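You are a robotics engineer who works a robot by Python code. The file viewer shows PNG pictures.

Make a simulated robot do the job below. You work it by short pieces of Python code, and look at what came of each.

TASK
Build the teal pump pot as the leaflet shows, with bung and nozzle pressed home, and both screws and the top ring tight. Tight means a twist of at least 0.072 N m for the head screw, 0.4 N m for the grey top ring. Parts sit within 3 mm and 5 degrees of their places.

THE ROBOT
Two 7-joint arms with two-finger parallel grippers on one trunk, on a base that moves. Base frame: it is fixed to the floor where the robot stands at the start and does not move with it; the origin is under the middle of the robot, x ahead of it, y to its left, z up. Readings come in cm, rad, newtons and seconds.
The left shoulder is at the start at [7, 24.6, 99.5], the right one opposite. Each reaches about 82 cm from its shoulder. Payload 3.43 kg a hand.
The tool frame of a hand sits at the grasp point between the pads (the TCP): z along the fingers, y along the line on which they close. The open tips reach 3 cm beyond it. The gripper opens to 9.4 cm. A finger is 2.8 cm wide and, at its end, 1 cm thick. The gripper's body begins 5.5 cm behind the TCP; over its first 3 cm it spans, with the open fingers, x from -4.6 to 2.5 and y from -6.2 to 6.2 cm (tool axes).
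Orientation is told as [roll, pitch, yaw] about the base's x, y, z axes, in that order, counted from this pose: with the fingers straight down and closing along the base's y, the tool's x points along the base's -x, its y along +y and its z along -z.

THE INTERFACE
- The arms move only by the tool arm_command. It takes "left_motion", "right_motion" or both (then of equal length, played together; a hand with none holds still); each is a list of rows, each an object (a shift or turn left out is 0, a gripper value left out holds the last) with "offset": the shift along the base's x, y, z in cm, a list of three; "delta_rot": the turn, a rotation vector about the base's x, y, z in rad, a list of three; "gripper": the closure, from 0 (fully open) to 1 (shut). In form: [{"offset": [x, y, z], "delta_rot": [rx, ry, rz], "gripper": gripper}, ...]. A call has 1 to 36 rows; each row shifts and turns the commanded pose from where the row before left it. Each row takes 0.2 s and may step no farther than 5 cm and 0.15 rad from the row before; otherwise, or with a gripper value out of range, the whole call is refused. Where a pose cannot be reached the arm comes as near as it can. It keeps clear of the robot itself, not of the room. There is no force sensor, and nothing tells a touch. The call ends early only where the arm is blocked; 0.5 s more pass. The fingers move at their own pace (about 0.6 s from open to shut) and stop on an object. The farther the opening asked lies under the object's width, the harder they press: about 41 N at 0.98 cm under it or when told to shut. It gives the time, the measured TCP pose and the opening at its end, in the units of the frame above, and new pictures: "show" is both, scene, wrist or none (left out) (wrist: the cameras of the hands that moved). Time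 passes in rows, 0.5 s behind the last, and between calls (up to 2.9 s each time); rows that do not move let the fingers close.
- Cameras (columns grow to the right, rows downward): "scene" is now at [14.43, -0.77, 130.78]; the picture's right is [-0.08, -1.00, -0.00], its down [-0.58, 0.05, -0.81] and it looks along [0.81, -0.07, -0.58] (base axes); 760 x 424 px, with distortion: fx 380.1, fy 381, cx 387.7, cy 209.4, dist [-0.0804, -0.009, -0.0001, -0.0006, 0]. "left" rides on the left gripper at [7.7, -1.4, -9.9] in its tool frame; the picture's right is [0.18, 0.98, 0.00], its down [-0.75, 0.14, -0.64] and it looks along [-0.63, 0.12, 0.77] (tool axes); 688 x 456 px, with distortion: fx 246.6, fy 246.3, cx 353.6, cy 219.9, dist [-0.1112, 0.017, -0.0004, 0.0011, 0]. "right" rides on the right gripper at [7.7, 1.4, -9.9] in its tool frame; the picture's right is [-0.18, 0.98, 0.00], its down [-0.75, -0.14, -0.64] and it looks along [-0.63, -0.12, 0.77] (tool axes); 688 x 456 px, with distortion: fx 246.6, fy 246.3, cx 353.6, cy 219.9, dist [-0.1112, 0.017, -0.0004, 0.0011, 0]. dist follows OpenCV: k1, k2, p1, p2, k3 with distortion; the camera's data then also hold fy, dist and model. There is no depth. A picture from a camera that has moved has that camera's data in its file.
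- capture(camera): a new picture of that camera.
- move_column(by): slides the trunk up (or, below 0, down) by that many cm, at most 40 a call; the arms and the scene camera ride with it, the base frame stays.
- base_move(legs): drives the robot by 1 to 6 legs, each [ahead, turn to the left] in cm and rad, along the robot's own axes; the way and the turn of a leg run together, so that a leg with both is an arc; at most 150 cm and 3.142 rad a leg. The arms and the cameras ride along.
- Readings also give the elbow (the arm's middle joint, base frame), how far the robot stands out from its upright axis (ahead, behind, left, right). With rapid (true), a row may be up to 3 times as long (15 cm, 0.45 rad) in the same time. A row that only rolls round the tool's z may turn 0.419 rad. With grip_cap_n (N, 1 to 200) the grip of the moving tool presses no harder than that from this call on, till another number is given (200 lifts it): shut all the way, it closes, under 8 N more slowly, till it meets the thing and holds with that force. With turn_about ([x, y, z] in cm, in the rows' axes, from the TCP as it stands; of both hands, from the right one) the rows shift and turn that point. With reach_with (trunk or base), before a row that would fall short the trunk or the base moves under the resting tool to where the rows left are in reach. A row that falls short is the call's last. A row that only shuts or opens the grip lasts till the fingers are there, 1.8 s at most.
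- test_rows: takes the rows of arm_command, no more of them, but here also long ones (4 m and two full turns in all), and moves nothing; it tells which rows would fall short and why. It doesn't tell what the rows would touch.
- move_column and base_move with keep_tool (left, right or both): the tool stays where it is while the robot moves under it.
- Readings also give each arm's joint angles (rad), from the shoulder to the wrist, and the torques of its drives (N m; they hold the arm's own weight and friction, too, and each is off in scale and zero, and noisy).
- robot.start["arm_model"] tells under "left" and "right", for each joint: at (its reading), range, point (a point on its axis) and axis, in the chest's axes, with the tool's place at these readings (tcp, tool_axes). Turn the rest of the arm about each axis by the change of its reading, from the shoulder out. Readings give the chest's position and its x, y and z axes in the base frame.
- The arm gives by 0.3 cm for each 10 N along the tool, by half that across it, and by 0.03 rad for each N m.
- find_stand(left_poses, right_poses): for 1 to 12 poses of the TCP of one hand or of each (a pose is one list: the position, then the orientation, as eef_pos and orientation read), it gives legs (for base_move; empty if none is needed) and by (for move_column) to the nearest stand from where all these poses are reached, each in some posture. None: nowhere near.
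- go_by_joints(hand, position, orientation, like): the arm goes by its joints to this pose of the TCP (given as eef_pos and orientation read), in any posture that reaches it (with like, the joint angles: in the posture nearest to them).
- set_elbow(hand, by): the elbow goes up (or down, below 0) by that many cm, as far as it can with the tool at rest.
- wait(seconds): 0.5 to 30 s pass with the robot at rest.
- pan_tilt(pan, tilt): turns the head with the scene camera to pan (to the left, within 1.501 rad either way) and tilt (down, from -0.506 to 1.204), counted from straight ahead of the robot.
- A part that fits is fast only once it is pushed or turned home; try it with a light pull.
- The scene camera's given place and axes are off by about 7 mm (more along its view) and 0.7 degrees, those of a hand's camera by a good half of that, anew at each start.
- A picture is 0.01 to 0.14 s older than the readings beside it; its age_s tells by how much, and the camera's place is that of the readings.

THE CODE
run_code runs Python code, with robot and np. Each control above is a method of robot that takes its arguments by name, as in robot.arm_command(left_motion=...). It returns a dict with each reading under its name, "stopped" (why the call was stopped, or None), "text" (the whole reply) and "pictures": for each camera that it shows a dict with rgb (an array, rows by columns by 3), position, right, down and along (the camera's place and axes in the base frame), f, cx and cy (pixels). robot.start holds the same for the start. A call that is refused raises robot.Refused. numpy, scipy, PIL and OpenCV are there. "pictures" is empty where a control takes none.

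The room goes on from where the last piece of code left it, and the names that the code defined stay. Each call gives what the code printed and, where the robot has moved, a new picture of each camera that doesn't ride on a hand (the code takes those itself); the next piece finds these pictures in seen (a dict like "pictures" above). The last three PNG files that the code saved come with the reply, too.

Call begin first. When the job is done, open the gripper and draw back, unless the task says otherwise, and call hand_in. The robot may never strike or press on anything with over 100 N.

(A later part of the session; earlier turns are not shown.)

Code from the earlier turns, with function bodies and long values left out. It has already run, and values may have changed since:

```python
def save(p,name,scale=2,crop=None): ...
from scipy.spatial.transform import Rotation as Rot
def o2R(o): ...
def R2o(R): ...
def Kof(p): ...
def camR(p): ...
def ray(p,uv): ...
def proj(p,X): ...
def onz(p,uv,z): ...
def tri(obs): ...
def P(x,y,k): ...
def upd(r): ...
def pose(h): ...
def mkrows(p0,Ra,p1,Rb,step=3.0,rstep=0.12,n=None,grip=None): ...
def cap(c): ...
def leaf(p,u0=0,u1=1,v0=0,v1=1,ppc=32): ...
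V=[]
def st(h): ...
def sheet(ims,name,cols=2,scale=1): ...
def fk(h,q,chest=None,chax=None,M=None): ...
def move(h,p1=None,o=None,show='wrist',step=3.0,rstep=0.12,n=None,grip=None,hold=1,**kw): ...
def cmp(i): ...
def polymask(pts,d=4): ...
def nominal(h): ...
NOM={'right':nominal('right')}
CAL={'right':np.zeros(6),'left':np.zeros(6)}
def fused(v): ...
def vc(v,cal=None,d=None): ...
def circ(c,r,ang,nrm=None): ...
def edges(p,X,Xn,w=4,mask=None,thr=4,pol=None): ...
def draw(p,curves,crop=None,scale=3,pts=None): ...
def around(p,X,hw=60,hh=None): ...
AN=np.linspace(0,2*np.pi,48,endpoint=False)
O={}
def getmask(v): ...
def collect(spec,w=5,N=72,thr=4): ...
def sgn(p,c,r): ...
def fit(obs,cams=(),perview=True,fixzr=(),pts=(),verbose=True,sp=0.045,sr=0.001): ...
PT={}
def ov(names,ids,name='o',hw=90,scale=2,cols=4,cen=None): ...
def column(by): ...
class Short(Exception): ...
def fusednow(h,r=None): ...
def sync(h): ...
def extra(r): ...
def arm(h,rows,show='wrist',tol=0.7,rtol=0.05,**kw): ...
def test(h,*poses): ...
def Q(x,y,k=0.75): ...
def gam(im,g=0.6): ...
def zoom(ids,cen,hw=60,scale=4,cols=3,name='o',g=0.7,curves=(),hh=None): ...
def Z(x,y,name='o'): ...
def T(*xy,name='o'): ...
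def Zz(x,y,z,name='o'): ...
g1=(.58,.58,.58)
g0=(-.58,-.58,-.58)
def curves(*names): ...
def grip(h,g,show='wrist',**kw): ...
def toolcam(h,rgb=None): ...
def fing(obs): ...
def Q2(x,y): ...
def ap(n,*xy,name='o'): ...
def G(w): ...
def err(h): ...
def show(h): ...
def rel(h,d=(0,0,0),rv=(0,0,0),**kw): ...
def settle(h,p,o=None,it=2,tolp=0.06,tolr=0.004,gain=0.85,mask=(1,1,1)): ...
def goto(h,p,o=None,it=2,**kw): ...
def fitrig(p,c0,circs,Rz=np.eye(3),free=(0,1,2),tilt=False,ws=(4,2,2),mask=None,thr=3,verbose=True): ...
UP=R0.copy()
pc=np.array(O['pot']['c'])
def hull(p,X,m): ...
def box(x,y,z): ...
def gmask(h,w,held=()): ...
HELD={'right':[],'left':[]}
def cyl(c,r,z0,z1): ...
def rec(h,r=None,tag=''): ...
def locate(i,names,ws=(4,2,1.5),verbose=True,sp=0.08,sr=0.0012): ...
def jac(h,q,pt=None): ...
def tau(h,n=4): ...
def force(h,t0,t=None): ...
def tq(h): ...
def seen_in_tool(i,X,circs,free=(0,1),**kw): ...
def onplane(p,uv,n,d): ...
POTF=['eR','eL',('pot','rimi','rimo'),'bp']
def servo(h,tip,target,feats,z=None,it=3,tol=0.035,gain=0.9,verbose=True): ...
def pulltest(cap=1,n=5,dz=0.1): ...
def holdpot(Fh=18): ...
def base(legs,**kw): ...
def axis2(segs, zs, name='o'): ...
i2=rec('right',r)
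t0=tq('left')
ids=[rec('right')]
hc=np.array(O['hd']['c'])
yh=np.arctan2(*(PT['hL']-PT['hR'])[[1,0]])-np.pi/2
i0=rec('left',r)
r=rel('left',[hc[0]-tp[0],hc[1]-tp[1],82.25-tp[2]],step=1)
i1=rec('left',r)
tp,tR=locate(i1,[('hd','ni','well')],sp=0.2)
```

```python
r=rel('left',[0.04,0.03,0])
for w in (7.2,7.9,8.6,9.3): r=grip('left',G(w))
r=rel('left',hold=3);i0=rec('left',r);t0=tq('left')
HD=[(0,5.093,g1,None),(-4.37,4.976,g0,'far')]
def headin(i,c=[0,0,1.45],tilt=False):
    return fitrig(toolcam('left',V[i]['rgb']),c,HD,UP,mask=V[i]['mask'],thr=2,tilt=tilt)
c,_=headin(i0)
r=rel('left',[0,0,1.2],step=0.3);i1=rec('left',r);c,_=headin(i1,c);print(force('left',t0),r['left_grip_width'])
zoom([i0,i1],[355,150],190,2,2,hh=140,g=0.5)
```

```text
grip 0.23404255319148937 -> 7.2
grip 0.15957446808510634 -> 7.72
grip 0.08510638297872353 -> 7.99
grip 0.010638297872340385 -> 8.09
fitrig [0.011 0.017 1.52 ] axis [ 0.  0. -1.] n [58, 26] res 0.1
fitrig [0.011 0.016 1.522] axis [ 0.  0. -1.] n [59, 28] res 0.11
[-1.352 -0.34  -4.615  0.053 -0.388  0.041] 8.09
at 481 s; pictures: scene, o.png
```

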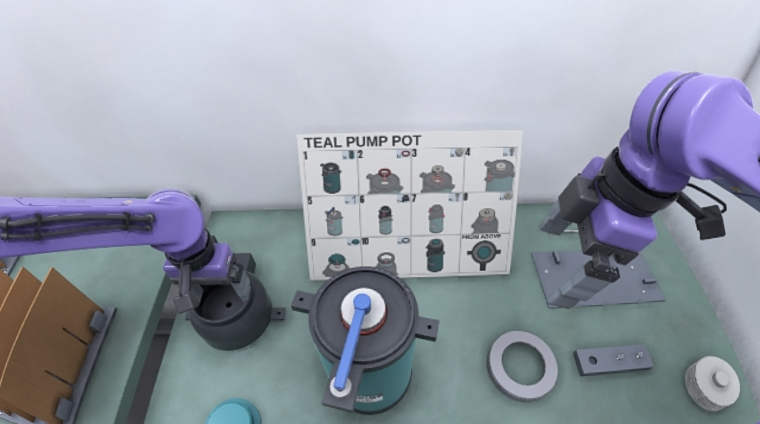

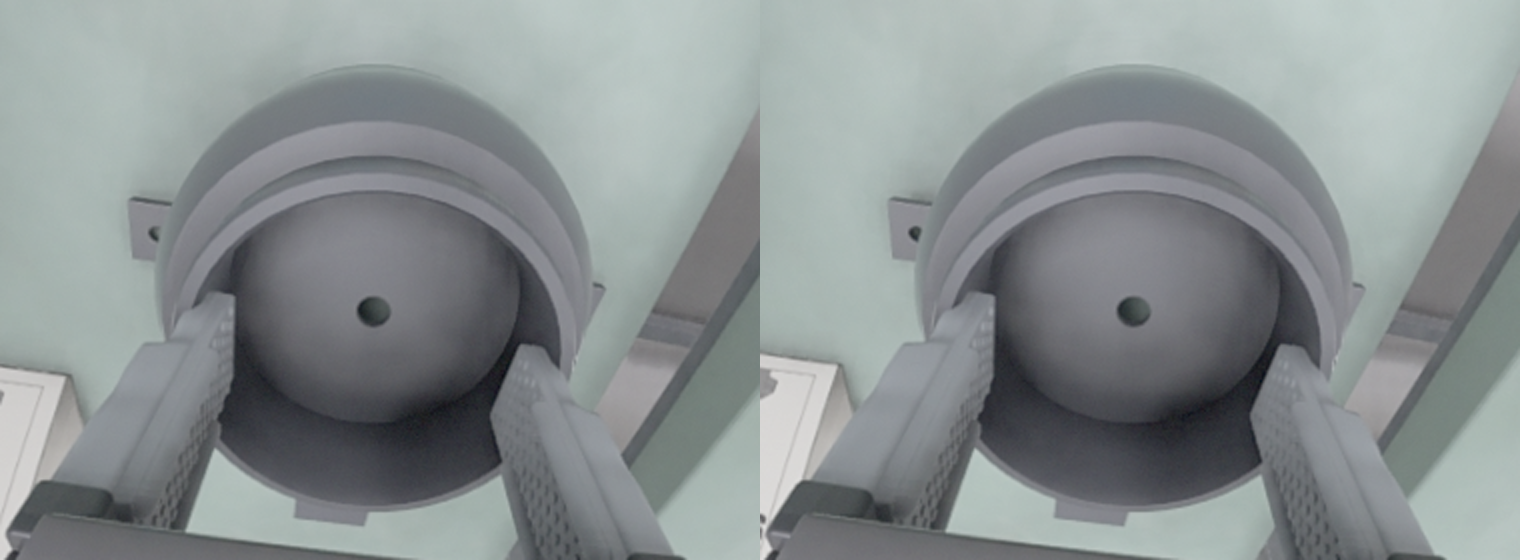

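```python
r=move('left',[80,25,100],step=2);r=move('left',[76,21,113],step=2)
r=move('left',[75,18,113],[0,0,-1.75],rstep=0.1);r=move('left',[73,12,113],[0,0,-3.471],rstep=0.1);st('left')
r=move('left',[*pc,112.5],step=2);i0=rec('left',r);show('left');c,_=headin(i0,c)
r=move('right',[67,-15,103],[0,-0.55,1.35],step=2);i1=rec('right',r);locate(i1,['eR',('pot','rimo')],sp=0.2)
sheet([gam(V[i0]['rgb']),gam(V[i1]['rgb'][::-1,::-1])],'r',2,1.1)
```

```text
left [73.0, 12.03, 112.6] [-0.008, 0.0, 2.818] w 8.09 q [2.023, 0.747, 1.684, 1.972, -0.258, -2.292, -1.33] t 496.0 [("left joints allow a turn about the tool's z of", [2.094, -5.236])]
left at [ 70.051  -0.153 112.215] [-0.009 -0.001  2.82 ] err [-0.089 -0.108 -0.285] [ 0.009 -0.001  0.008] w 8.09 t 497.9
fitrig [0.012 0.01  1.516] axis [ 0.  0. -1.] n [59, 33] res 0.18
TEXT ['right hand out of reach, approached as far as the arm can: row 5 (row 5: joint 4 at its end (1 is at the shoulder); short by 0.8 cm and 0.035 rad)']
STOPPED/short None [ 0.448 -0.745  0.172] [-0.026  0.009 -0.006]
right [67.57, -15.67, 103.2] [0.004, -0.523, 1.342] w 9.39 q [2.011, 1.442, 1.44, 2.512, -0.744, -1.421, 0.133] t 499.6 [("right joints allow a turn about the tool's z of", [2.793, -3.142])]
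Traceback (most recent call last):
  File "code76", line 5, in <module>
    r=move('right',[67,-15,103],[0,-0.55,1.35],step=2);i1=rec('right',r);locate(i1,['eR',('pot','rimo')],sp=0.2)
  File "code11", line 25, in move
    r=arm(h,rows,show,**kw)
  File "code16", line 29, in arm
    print('STOPPED/short',out['stopped'],pm-p,Rot.from_matrix(Rm@R.T).as_rotvec());sync(h);st(h);raise Short()
                                                                                                 ^^^^^^^^^^^^^
Short
at 500 s; pictures: scene
```

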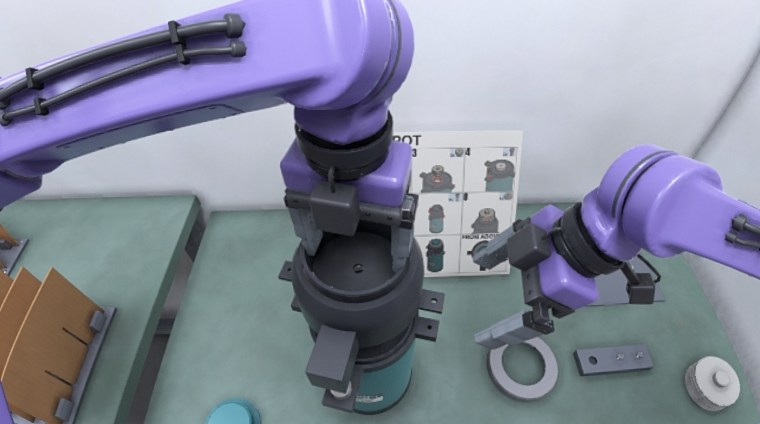

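```python
r=move('right',[69,-15.5,103],[0,-0.5,1.45],step=2);i1=rec('right',r);locate(i1,['eR',('pot','rimo')],sp=0.2)
pL,RL=fusednow('left')
def headpts(p,R,dyaw=0.004):
    out=[]
    for sg in(-1,1):
        e=Rot.from_rotvec([0,0,-dyaw]).as_matrix()@np.array([0,sg*8.7,0])+[0.01,0.01,9.8];out.append(circ(p+R@e,0.3,AN[::6]))
    return out+[circ(p+R@[0.01,.01,10.12],7.15,AN)]
zoom([i1],[68,-4,99],150,4,1,hh=95,g=0.5,curves=headpts(pL,RL)+curves('eR'))
```

```text
loc 216 [ 68.985 -15.512 103.143] [ 0.003 -0.507  1.447] d [-0.008  0.019  0.174] [('eRt', 72, 0.07), ('potrimo', 13, 0.25)]
at 503 s; pictures: scene, o.png
```

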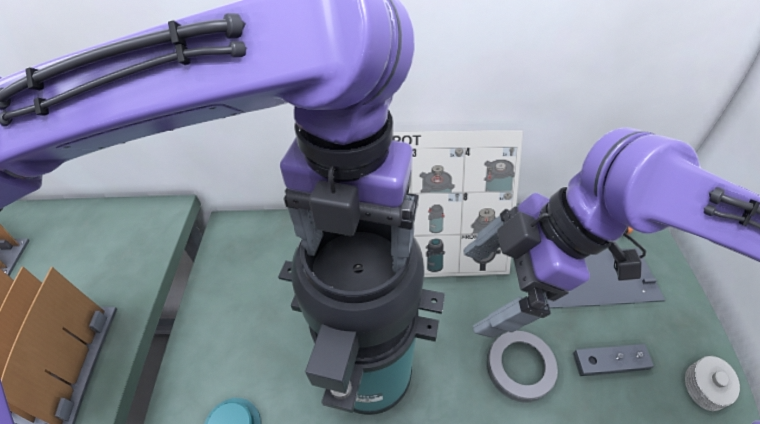

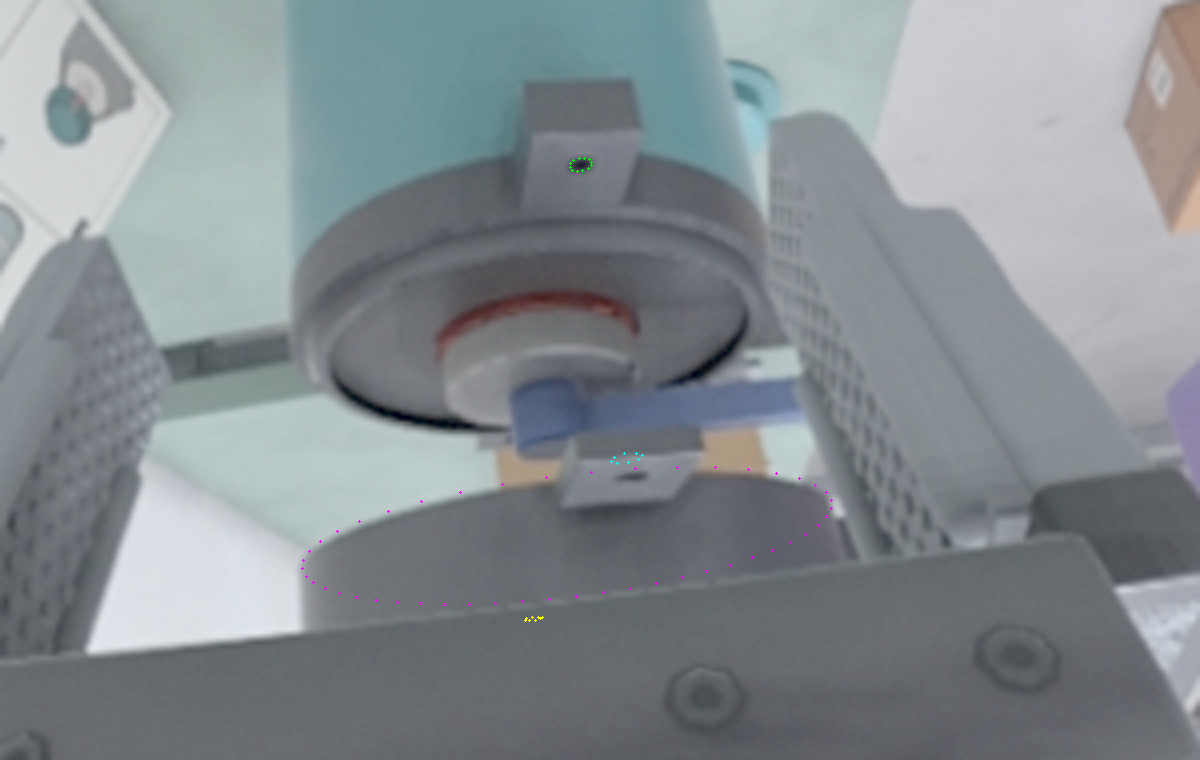

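```python
hbot=np.array([0.01,0.01,10.12]);Rh=o2R([0,0,-3.471])
def corr(h,tip,target,Rt,gain=0.9,z=True,pose=None):
    p,R=fusednow(h) if pose is None else pose
    rv=Rot.from_matrix(Rt@R.T).as_rotvec()*gain
    pn=np.array(target)-Rot.from_rotvec(rv).as_matrix()@R@tip
    d=pn-p;d[:2]*=gain
    return rel(h,d,rv,step=1.0)
r=corr('left',hbot,[*pc,99.5],Rh);p,R=fusednow('left');print(p+R@hbot,R2o(R))
r=corr('left',hbot,[*pc,96.8],Rh,gain=0.6);p,R=fusednow('left');print(p+R@hbot,R2o(R));t0=tq('left')
i0=rec('left',r);i2=rec('right');V[i2]['d']=V[i1]['d'];i3=rec('scene')
def headpts(p,R,dyaw=0.004):
    out=[]
    for sg in(-1,1):
        e=Rot.from_rotvec([0,0,-dyaw]).as_matrix()@np.array([0,sg*8.7,0])+[0.01,0.01,9.55];out.append(circ(p+R@e,0.3,AN[::6]))
    return out+[circ(p+R@[0.01,.01,10.12],7.15,AN)]
eR=np.array(O['eR']['c']);eL=np.array(O['eL']['c'])
zoom([i2],[68,-4,97],110,5,1,hh=65,g=0.5,curves=headpts(p,R)+[np.array([[*eR,z] for z in np.arange(95.6,98,.4)])])
zoom([i3],[68,0,99],100,5,1,'o2',hh=90,g=0.5)
zoom([i0],[355,150],210,2.5,1,'o3',hh=140,g=0.5,curves=curves('eR','eL'))
```

```text
[70.069 -0.141 99.58 ] [0.003 0.002 2.809]
[70.218 -0.111 96.812] [0.003 0.    2.809]
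at 507 s; pictures: scene, o.png, o2.png, o3.png
```

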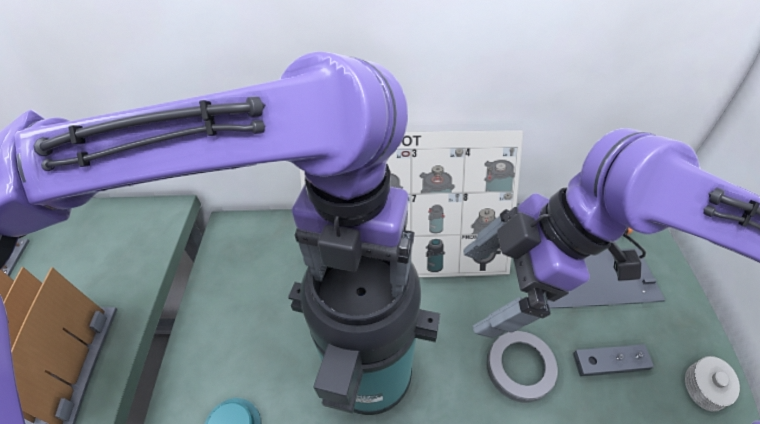

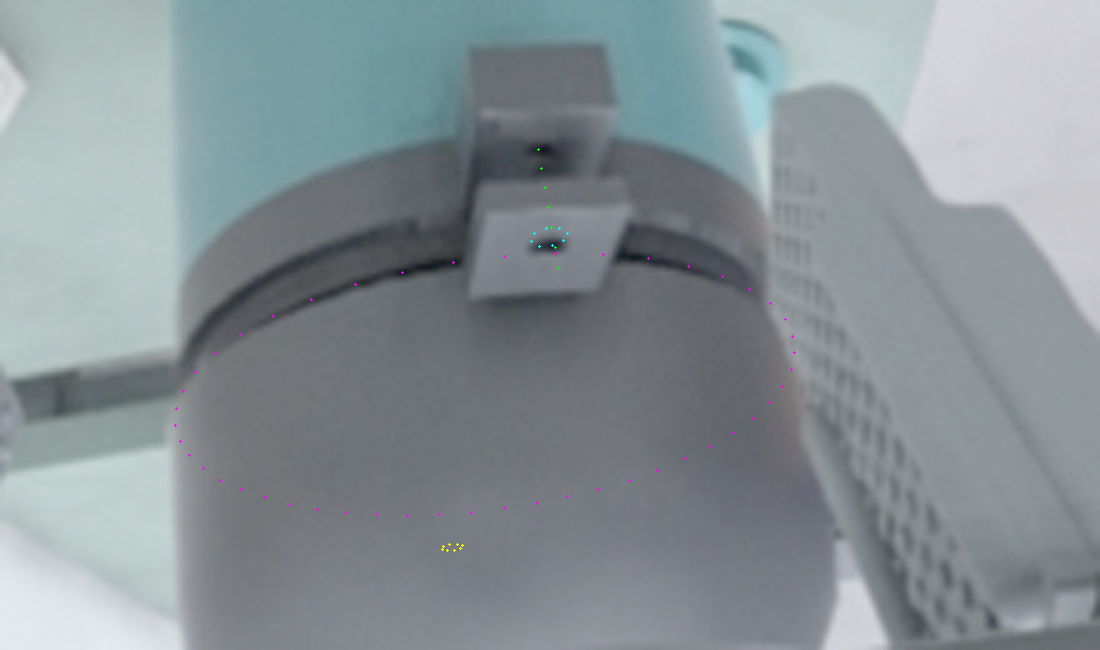

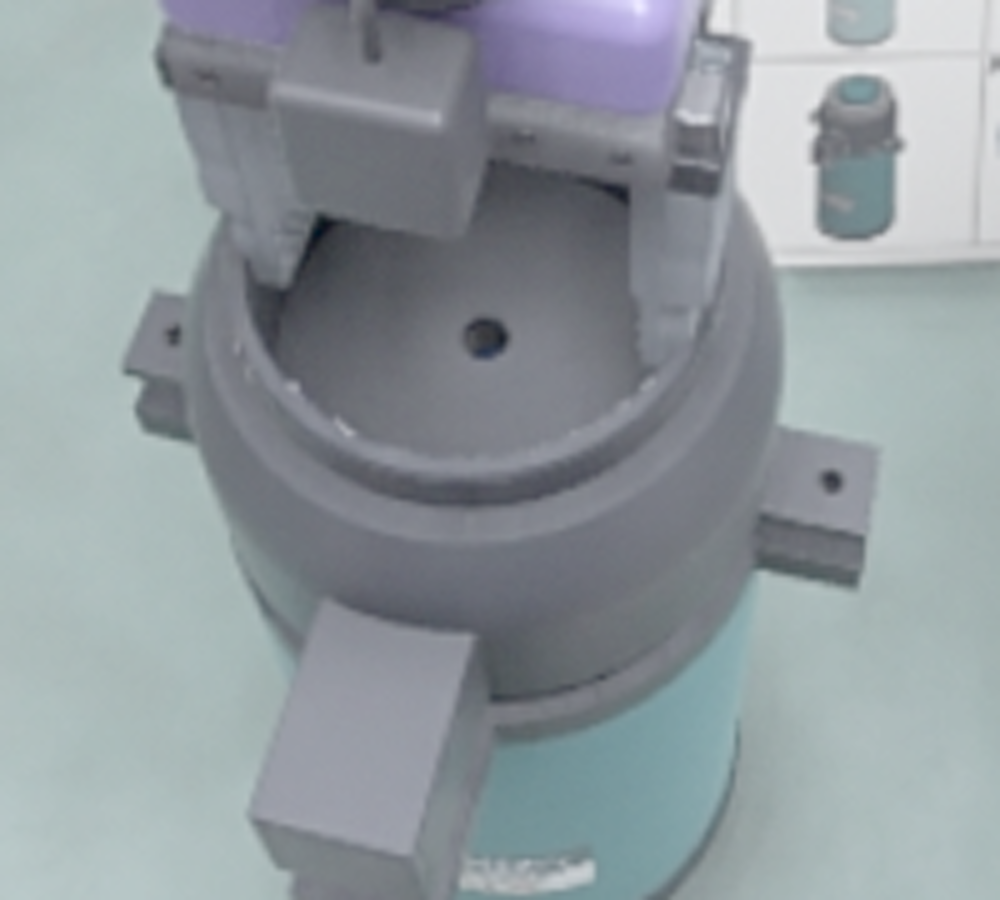

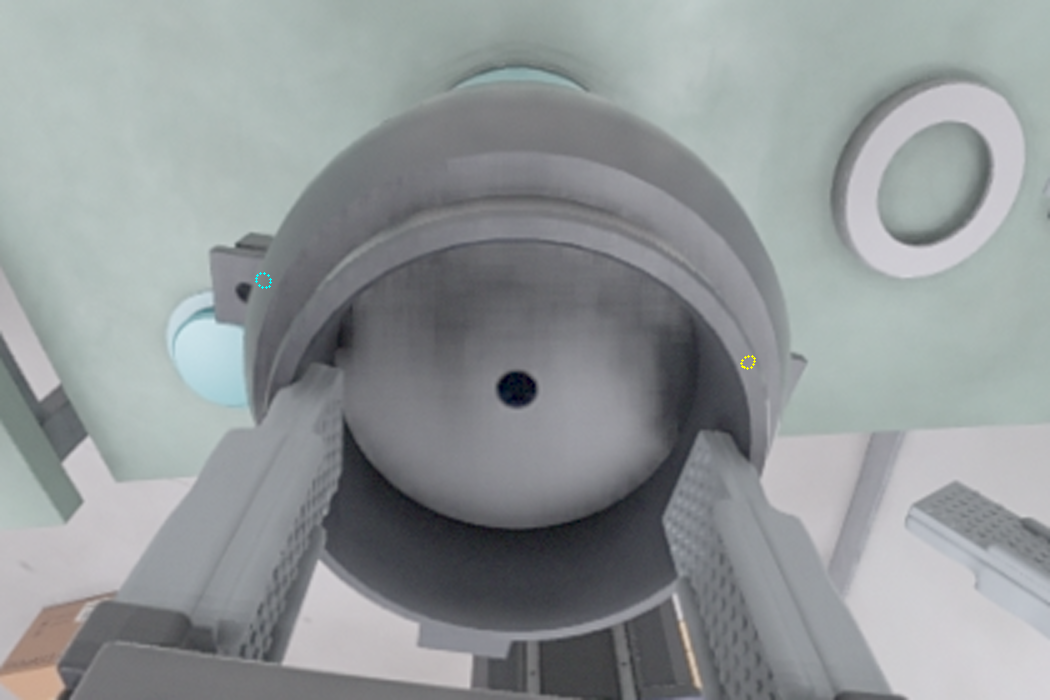

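```python
r=rel('left',[-0.1,0.06,-0.2]);t0=tq('left')
for k in range(8):
    r=rel('left',[0,0,-0.22]);p,R=fusednow('left');F=force('left',t0);print(p+R@hbot,R2o(R),err('left')[0],F[:3])
    if F[2]>9:break
i2=rec('right');V[i2]['d']=V[i1]['d'];i0=rec('left',r);c,_=headin(i0,c)
zoom([i2],[68,-4,97],110,5,1,hh=65,g=0.5,curves=[np.array([[*eR,z] for z in np.arange(95.6,97,.3)])])
```

```text
[70.032  0.007 96.462] [0.003 0.001 2.81 ] [-0.074 -0.007 -0.164] [ 0.105 -2.025  2.743]
[70.005  0.009 96.161] [0.002 0.002 2.81 ] [-0.114 -0.012 -0.245] [ 1.649 -3.997  2.953]
[70.019  0.015 96.07 ] [0.003 0.001 2.81 ] [-0.094 -0.004 -0.116] [ 1.275 -1.625  2.913]
[70.017 -0.077 95.751] [ 0.003 -0.     2.809] [-0.081 -0.101 -0.215] [ 1.682 -2.577  3.071]
[70.051  0.001 95.696] [ 0.004 -0.001  2.81 ] [-0.038 -0.017 -0.05 ] [ 1.227 -1.32   3.831]
[70.025  0.045 95.667] [ 0.001 -0.003  2.81 ] [-0.058 -0.003  0.141] [ 2.028 -0.716  7.494]
[70.01   0.056 95.653] [ 0.001 -0.002  2.811] [-0.074  0.01   0.348] [ 5.529 -3.164 16.008]
fitrig [0.011 0.014 1.516] axis [ 0.  0. -1.] n [59, 33] res 0.19
at 514 s; pictures: scene, o.png
```

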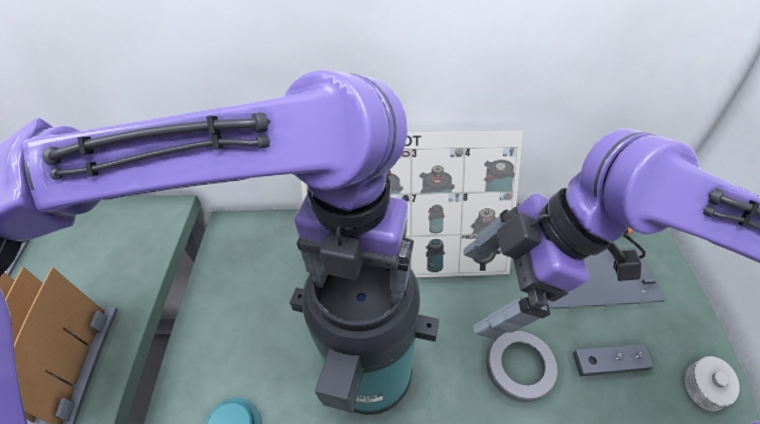

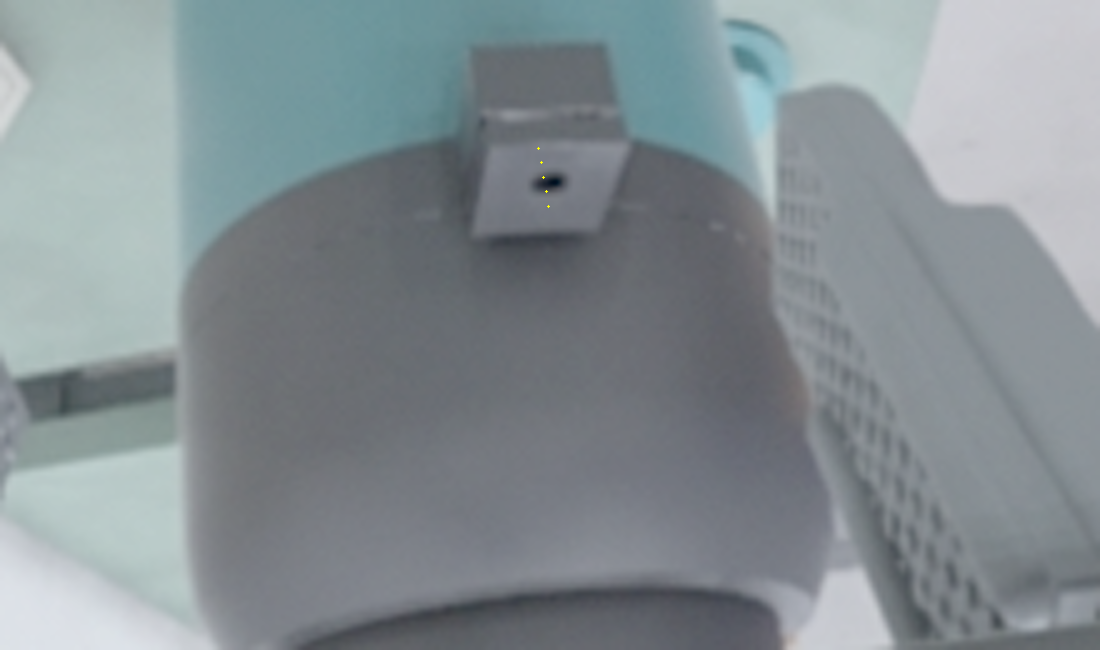

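```python
r=rel('left',[0.05,0,0.35]);r=grip('left',G(6.2));r=rel('left',[0,0,5],step=1.5);iH=rec('left',r)
r=move('left',[72,8,113],[0,0,-2.6])
def camover(h,X,hgt,o):
    R=o2R(o);return np.array(X)+[0,0,hgt]-R@(NOM[h][0]+CAL[h][:3])
# camera straight above the hole, fingers pointing away from the pot
oL=[0,0.35,1.245];oR=[0,0.35,-1.896]
print(camover('left',[*eL,96.2],16,oL),camover('right',[*eR,96.2],16,oR))
oL=[0,0.3,-0.2];oR=[0,0.3,-0.5]
pl=camover('left',[*eL,96.2],24,oL);pr=camover('right',[*eR,96.2],24,oR);print(pl,pr)
r=move('left',pl+[0,3,2],[0,0.15,-1.4]);r=move('left',pl,oL);i0=rec('left',r)
r=move('left',[74,24,112],[0,0,-0.5])
r=move('right',[70,-16,111],[0,0,0.6]);r=move('right',pr,oR);i1=rec('right',r)
zoom([i0,i1],[[*eL,96.2],[*eR,96.2]],25,12,2,g=0.6)
sheet([gam(V[i0]['rgb']),gam(V[i1]['rgb'])],'r')
```

```text
grip 0.34042553191489366 -> 6.17
[ 72.899  12.409 100.569] [ 64.584 -11.175 100.509]
[ 77.649   8.627 108.783] [ 70.228 -11.788 108.705]
at 533 s; pictures: scene, o.png, r.png
```

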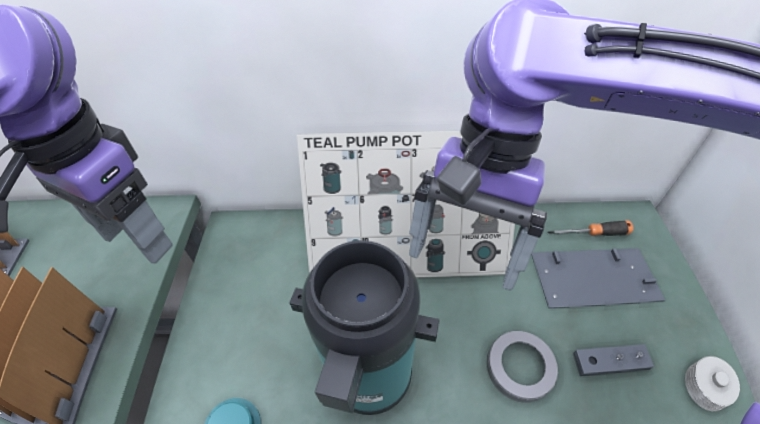

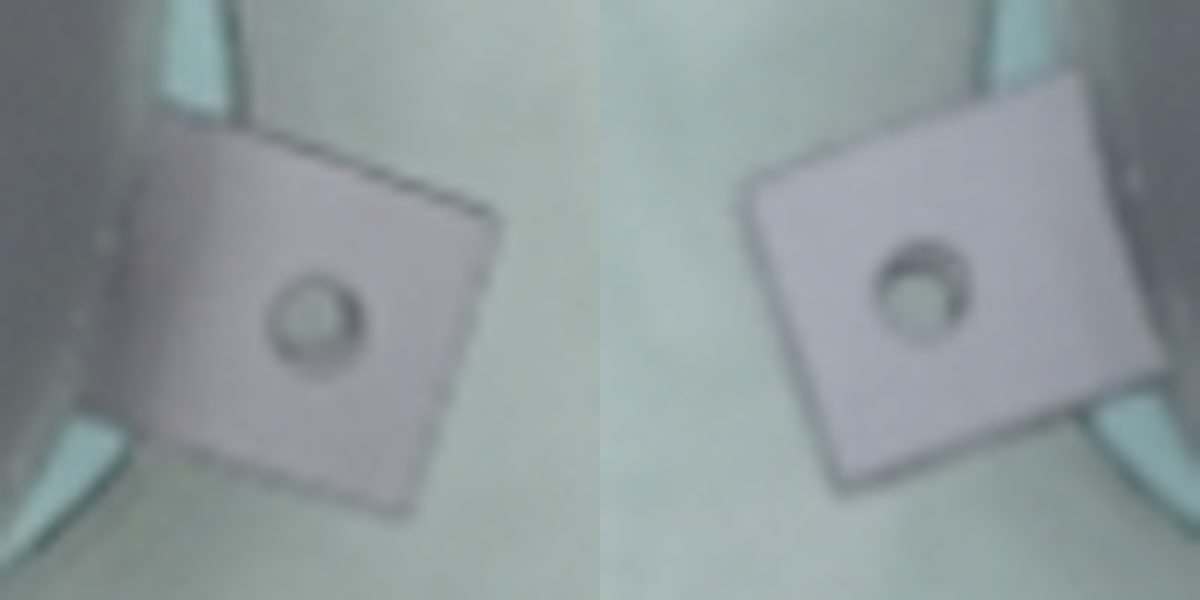

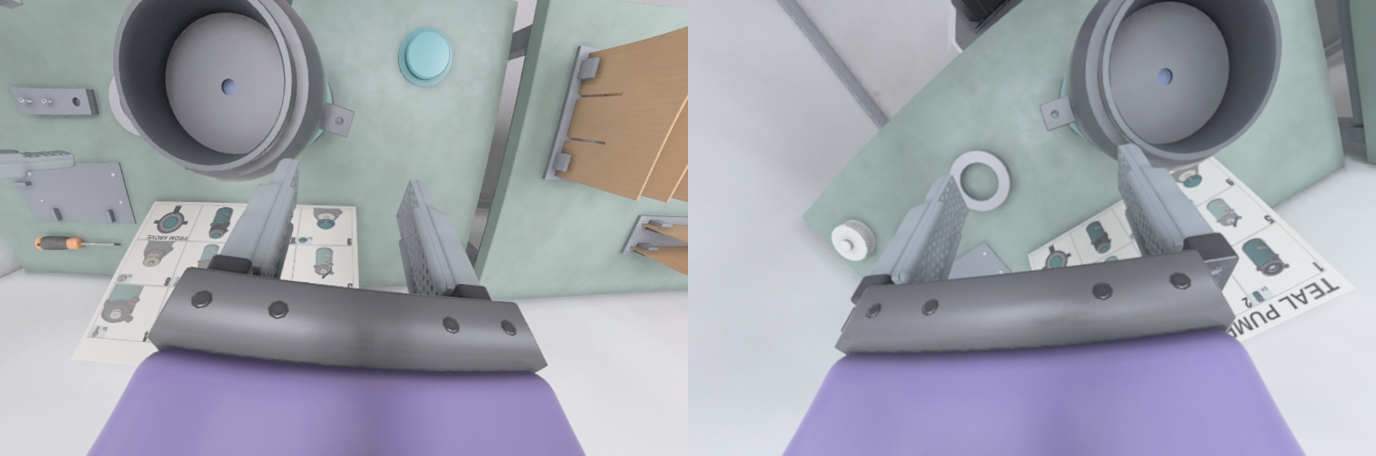

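```python
iEL,iER=i0,i1
r=move('right',[70,-30,104],[0,0,0.4])
ids=[]
for p,o in [([68,-47,86],[0,0,0.9]),([66.3,-45.5,79.5],[0,0,1.5]),([68,-46,80],[0,-0.6,2.4]),([69,-47.5,79.0],[0,-0.75,0.0])]:
    try:
        r=move('right',p,o,step=2);ids.append(rec('right',r))
    except Short: break
print(ids)
zoom(ids,[66.2,-47.2,74.5],70,5,2,hh=60)
```

```text
[225, 226, 227, 228]
at 548 s; pictures: scene, o.png
```

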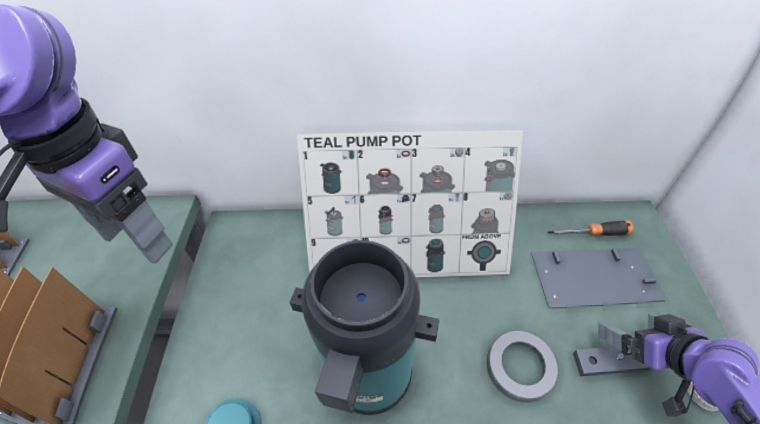

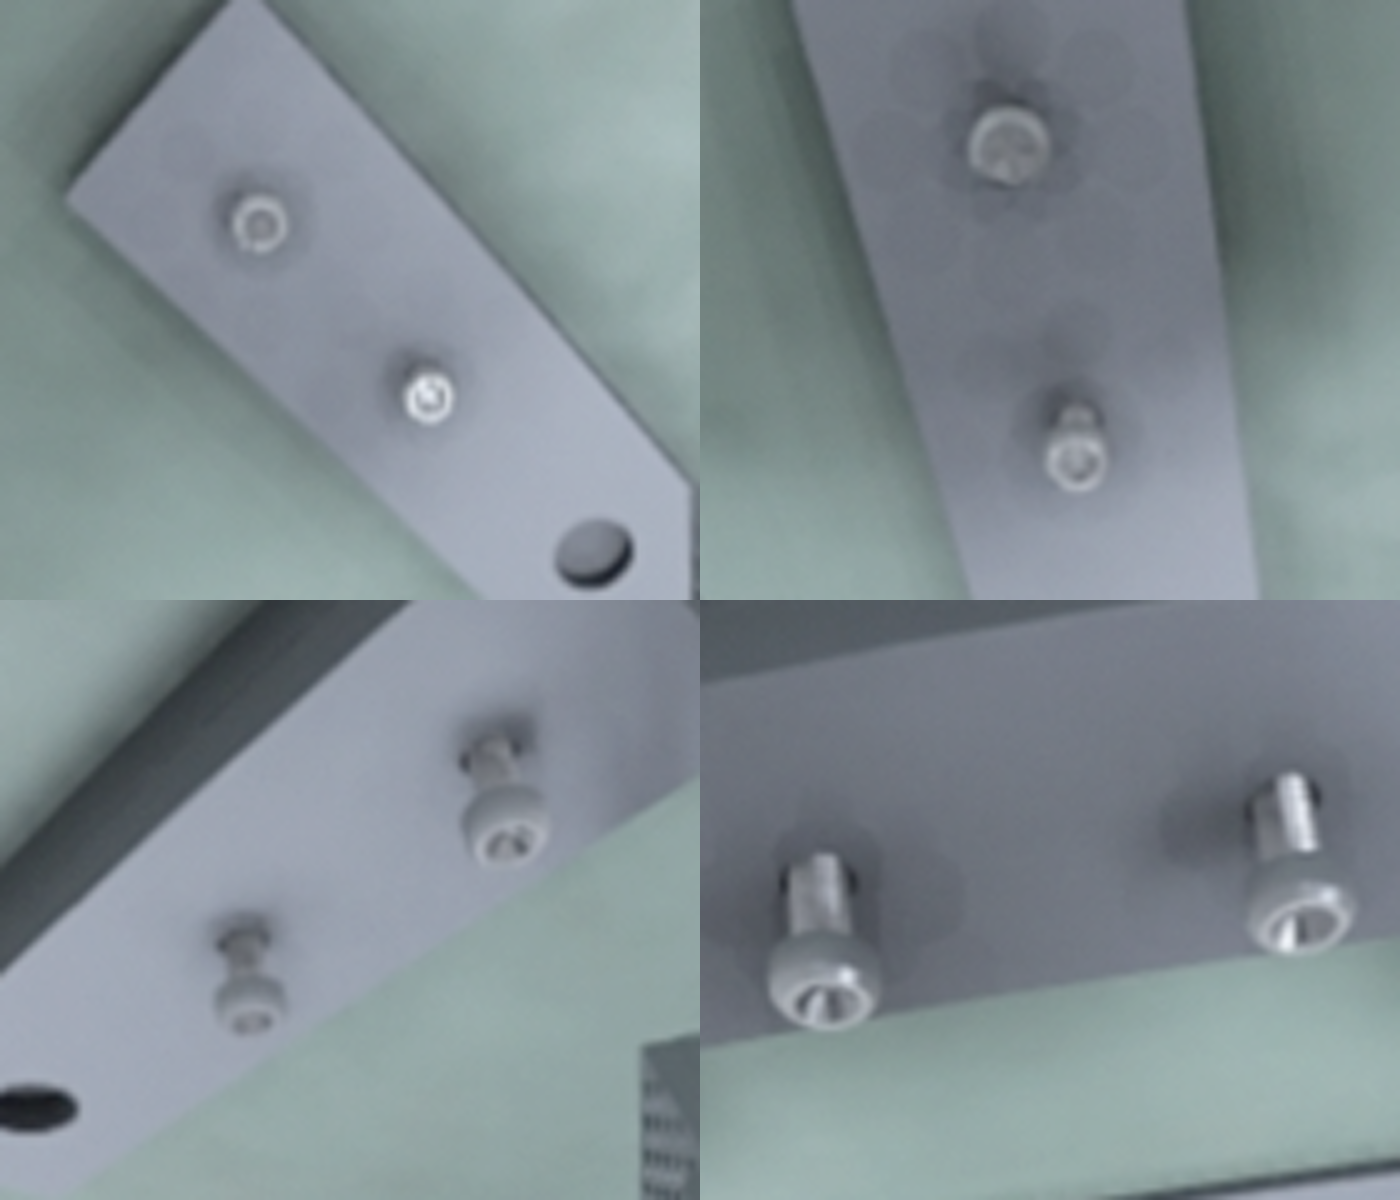

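```python
print('s1 top');s1=T((429,398),(1077,462),(252,1022),(1301,926))
print('s2 top');s2=T((259,226),(1008,150),(508,845),(827,1002))
print('s1 foot');T((244,940),(1282,797))
print('s2 foot');T((494,752),(818,882))
print('head dia',np.linalg.norm(Zz(969,146,74.85)-Zz(1049,142,74.85)),np.linalg.norm(Zz(770,985,74.85)-Zz(880,975,74.85)))
print('shank dia',np.linalg.norm(Zz(789,910,74.1)-Zz(851,903,74.1)))
cur=[circ([*x[:2],x[2]+dz],r_,AN[::4]) for x in (s1,s2) for dz,r_ in ((0,.28),(-.35,.42))]
zoom(ids[2:],[66.2,-47.2,74.5],70,5,2,hh=60,curves=cur)
```

```text
s1 top
[ 66.362 -45.263  75.044] [0.5 0.4 0.7 1. ]
s2 top
[ 66.104 -49.275  75.033] [0.4 0.4 1.2 1.2]
s1 foot
[ 66.287 -45.229  73.783] [0.5 0.9]
s2 foot
[ 66.05  -49.29   73.814] [1.4 1.9]
head dia 0.9127280994289434 0.9200075644600977
shank dia 0.5333969421687674
at 548 s; pictures: o.png
```

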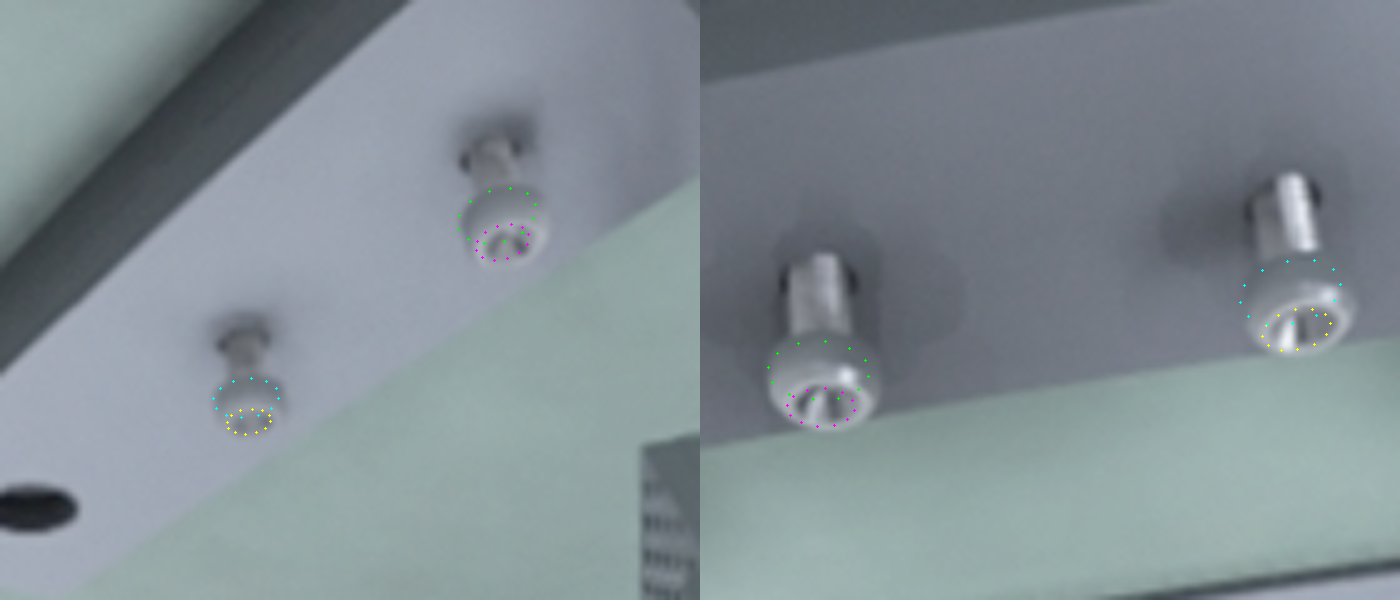

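```python
r=move('right',[68,-46,83],[0,0,0.8],grip=G(2.6))
SX=-0.6
def pickscrew(sp):
    Rg=o2R([0,0,1.5])
    tgt=np.array([sp[0],sp[1],0])-Rg@[SX,0,0]
    r=move('right',tgt+[0,0,80.0],Rg,step=2);r=move('right',tgt+[0,0,78.7],step=0.7);i0=rec('right',r)
    return i0
i0=pickscrew(s1)
zoom([i0],[335,160],50,10,1,hh=45,curves=[circ(s1,.28,AN[::6])])
```

```text
at 553 s; pictures: scene, o.png
```

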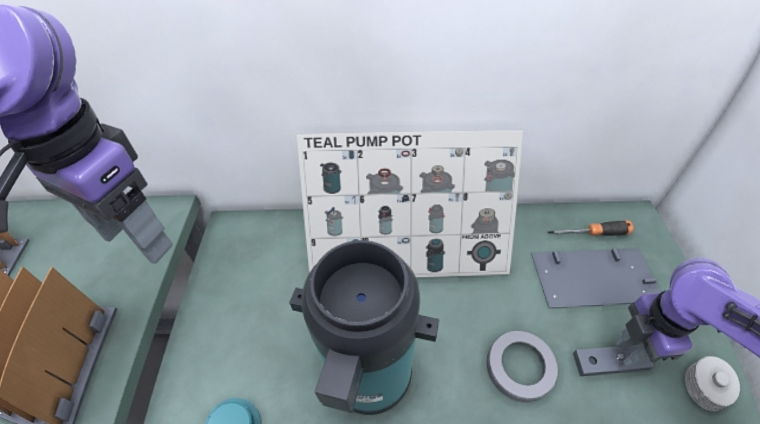

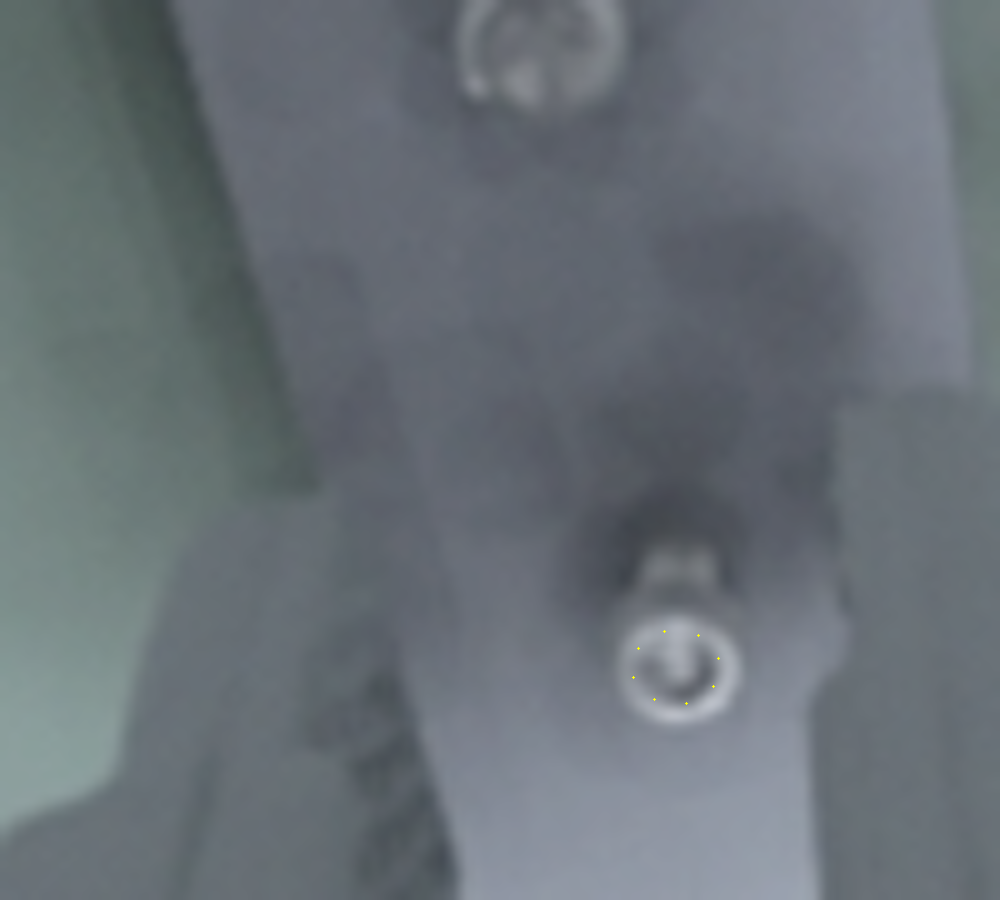

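```python
def toolpt(i,uv,zworld):
    p=vc(i);X=onz(p,uv,zworld);return p['tR'].T@(X-p['tp']),X
c,X=toolpt(i0,Z(679,672)[1],75.04);print(c,X)
tR=vc(i0)['tR'];d=tR@[c[0]-SX,c[1],0]
r=rel('right',[d[0],d[1],77.5-vc(i0)['tp'][2]],step=0.5);i1=rec('right',r);show('right')
zoom([i1],[340,175],50,10,1,hh=45,curves=[circ(s1,.28,AN[::6])])
```

```text
[-0.758  0.133  3.86 ] [ 66.35  -45.221  75.04 ]
right at [ 66.282 -45.811  77.376] [ 0.003 -0.005  1.502] err [ 0.084 -0.116  0.072] [0.005 0.003 0.002] w 2.63 t 554.0
at 554 s; pictures: scene, o.png
```

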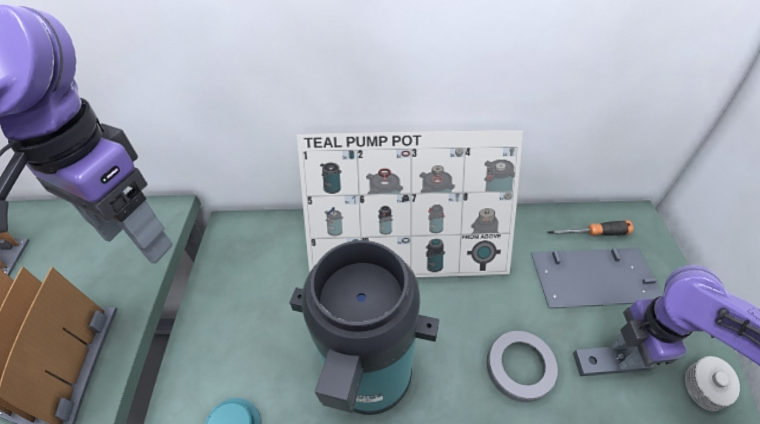

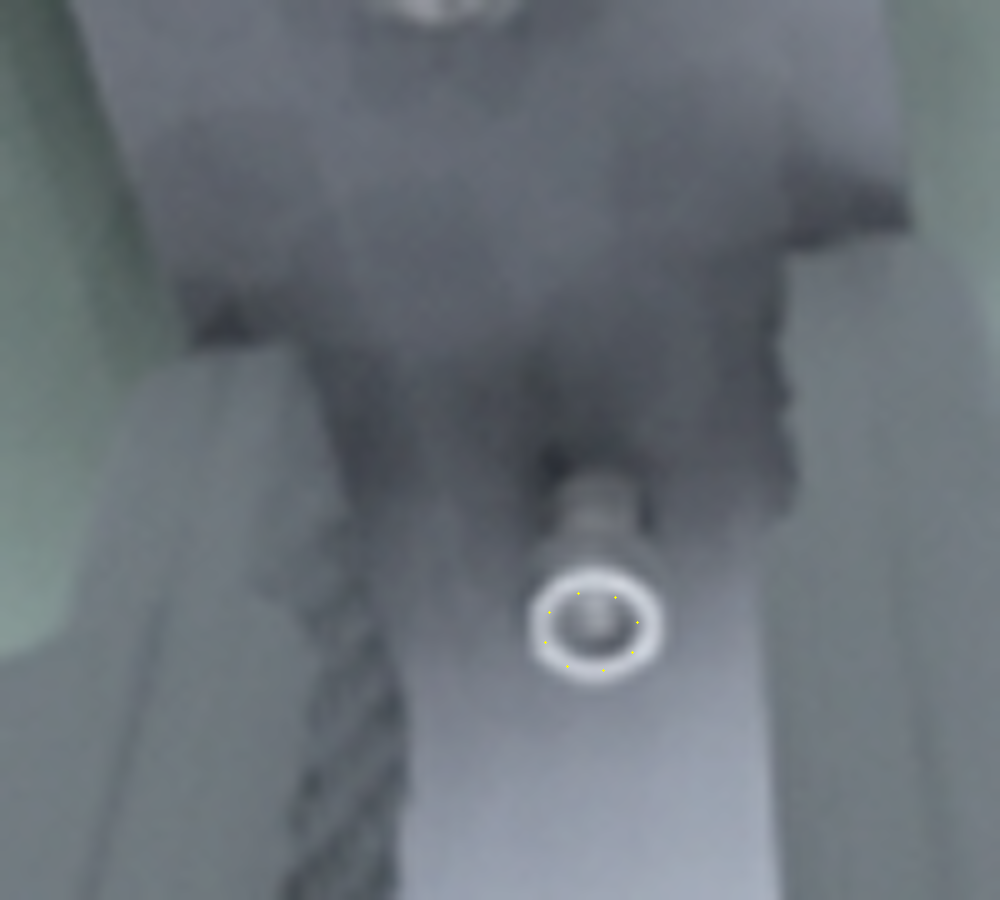

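```python
c,X=toolpt(i1,Z(596,626)[1],75.04);print('head',c);cf,X=toolpt(i1,Z(597,515)[1],73.75);print('foot',cf)
r=grip('right',1,grip_cap_n=15);r=rel('right',hold=8);i2=rec('right',r);show('right')
r=rel('right',[0,0,1.5],step=0.3);r=rel('right',[0,0,4],step=1);i3=rec('right',r);show('right')
zoom([i2,i3],[340,150],50,6,2,hh=70)
```

```text
head [-0.507 -0.014  2.339]
foot [-0.532 -0.029  3.629]
grip 1 -> 0.81
right at [ 66.3   -45.81   77.419] [ 0.004 -0.006  1.501] err [ 0.102 -0.114  0.115] [0.006 0.003 0.001] w 0.85 t 557.8
right at [ 66.325 -45.879  82.875] [ 0.003 -0.006  1.502] err [ 0.127 -0.183  0.071] [0.006 0.002 0.002] w 0.85 t 560.5
at 560 s; pictures: scene, o.png
```

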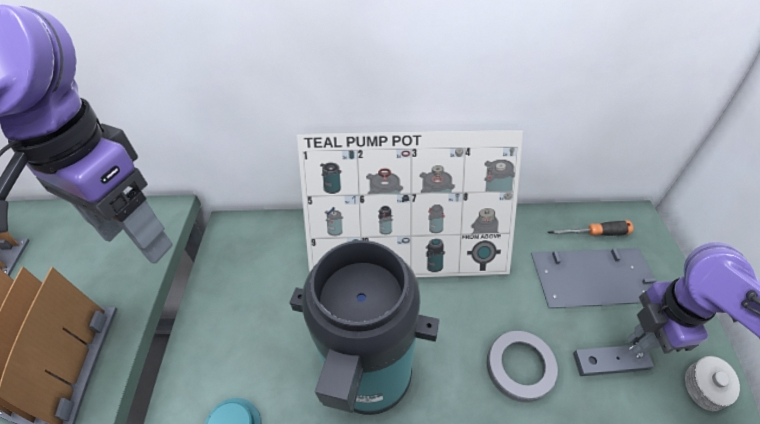

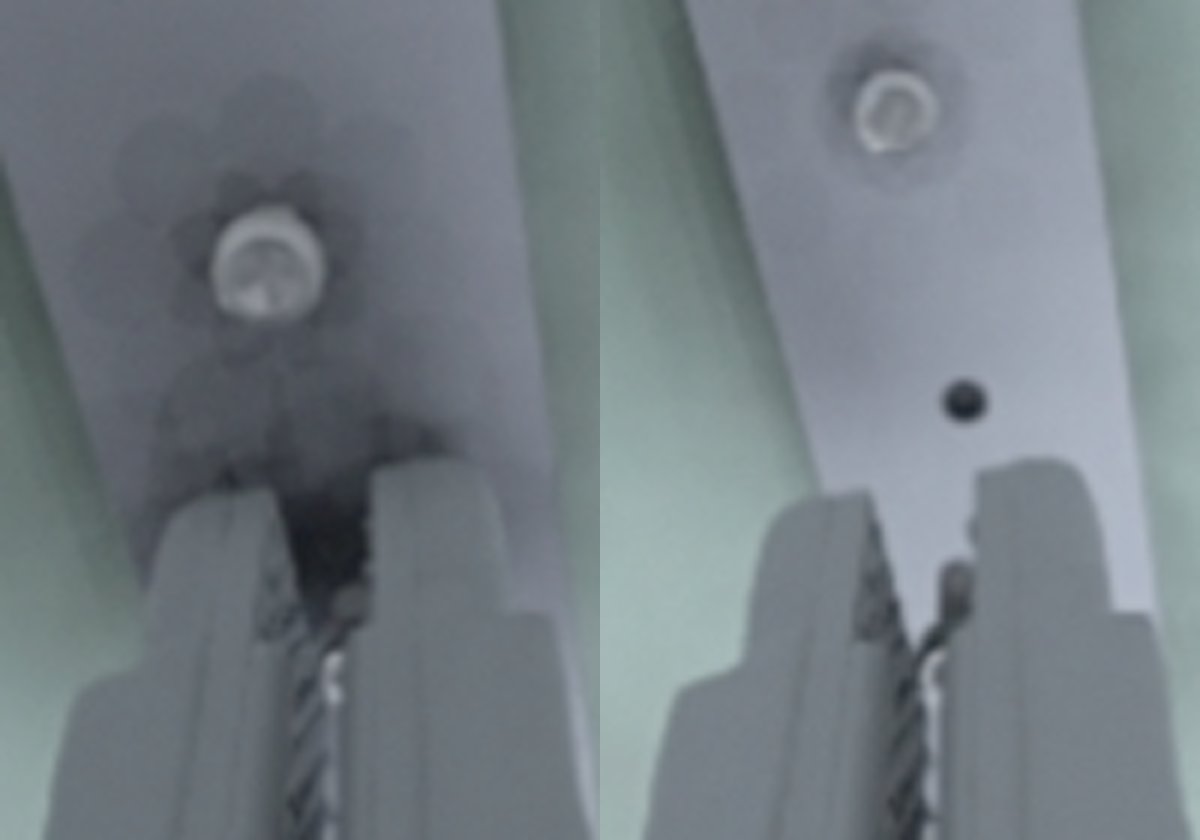

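```python
tc=toolcam('right')
for x in (-0.53+0.2,-0.43+.2): print(onplane(tc,Z(957,561)[1],[1,0,0],x))
zoom([i3],[345,178],16,25,1,hh=18,g=0.6,name='o2')
r=move('right',[72,-32,108],[0,0,0.8])
r=move('left',[78,20,116],[0,0,-1.0])
r=base([[-12,0]])
```

```text
[-0.33  -0.009  4.28 ]
[-0.23   0.013  4.099]
base None [22.27, 0.11, -0.001] [22.32, 0.17, 112.09] [1.0, 0.0012, -0.0009] []
at 566 s; pictures: scene, o2.png
```

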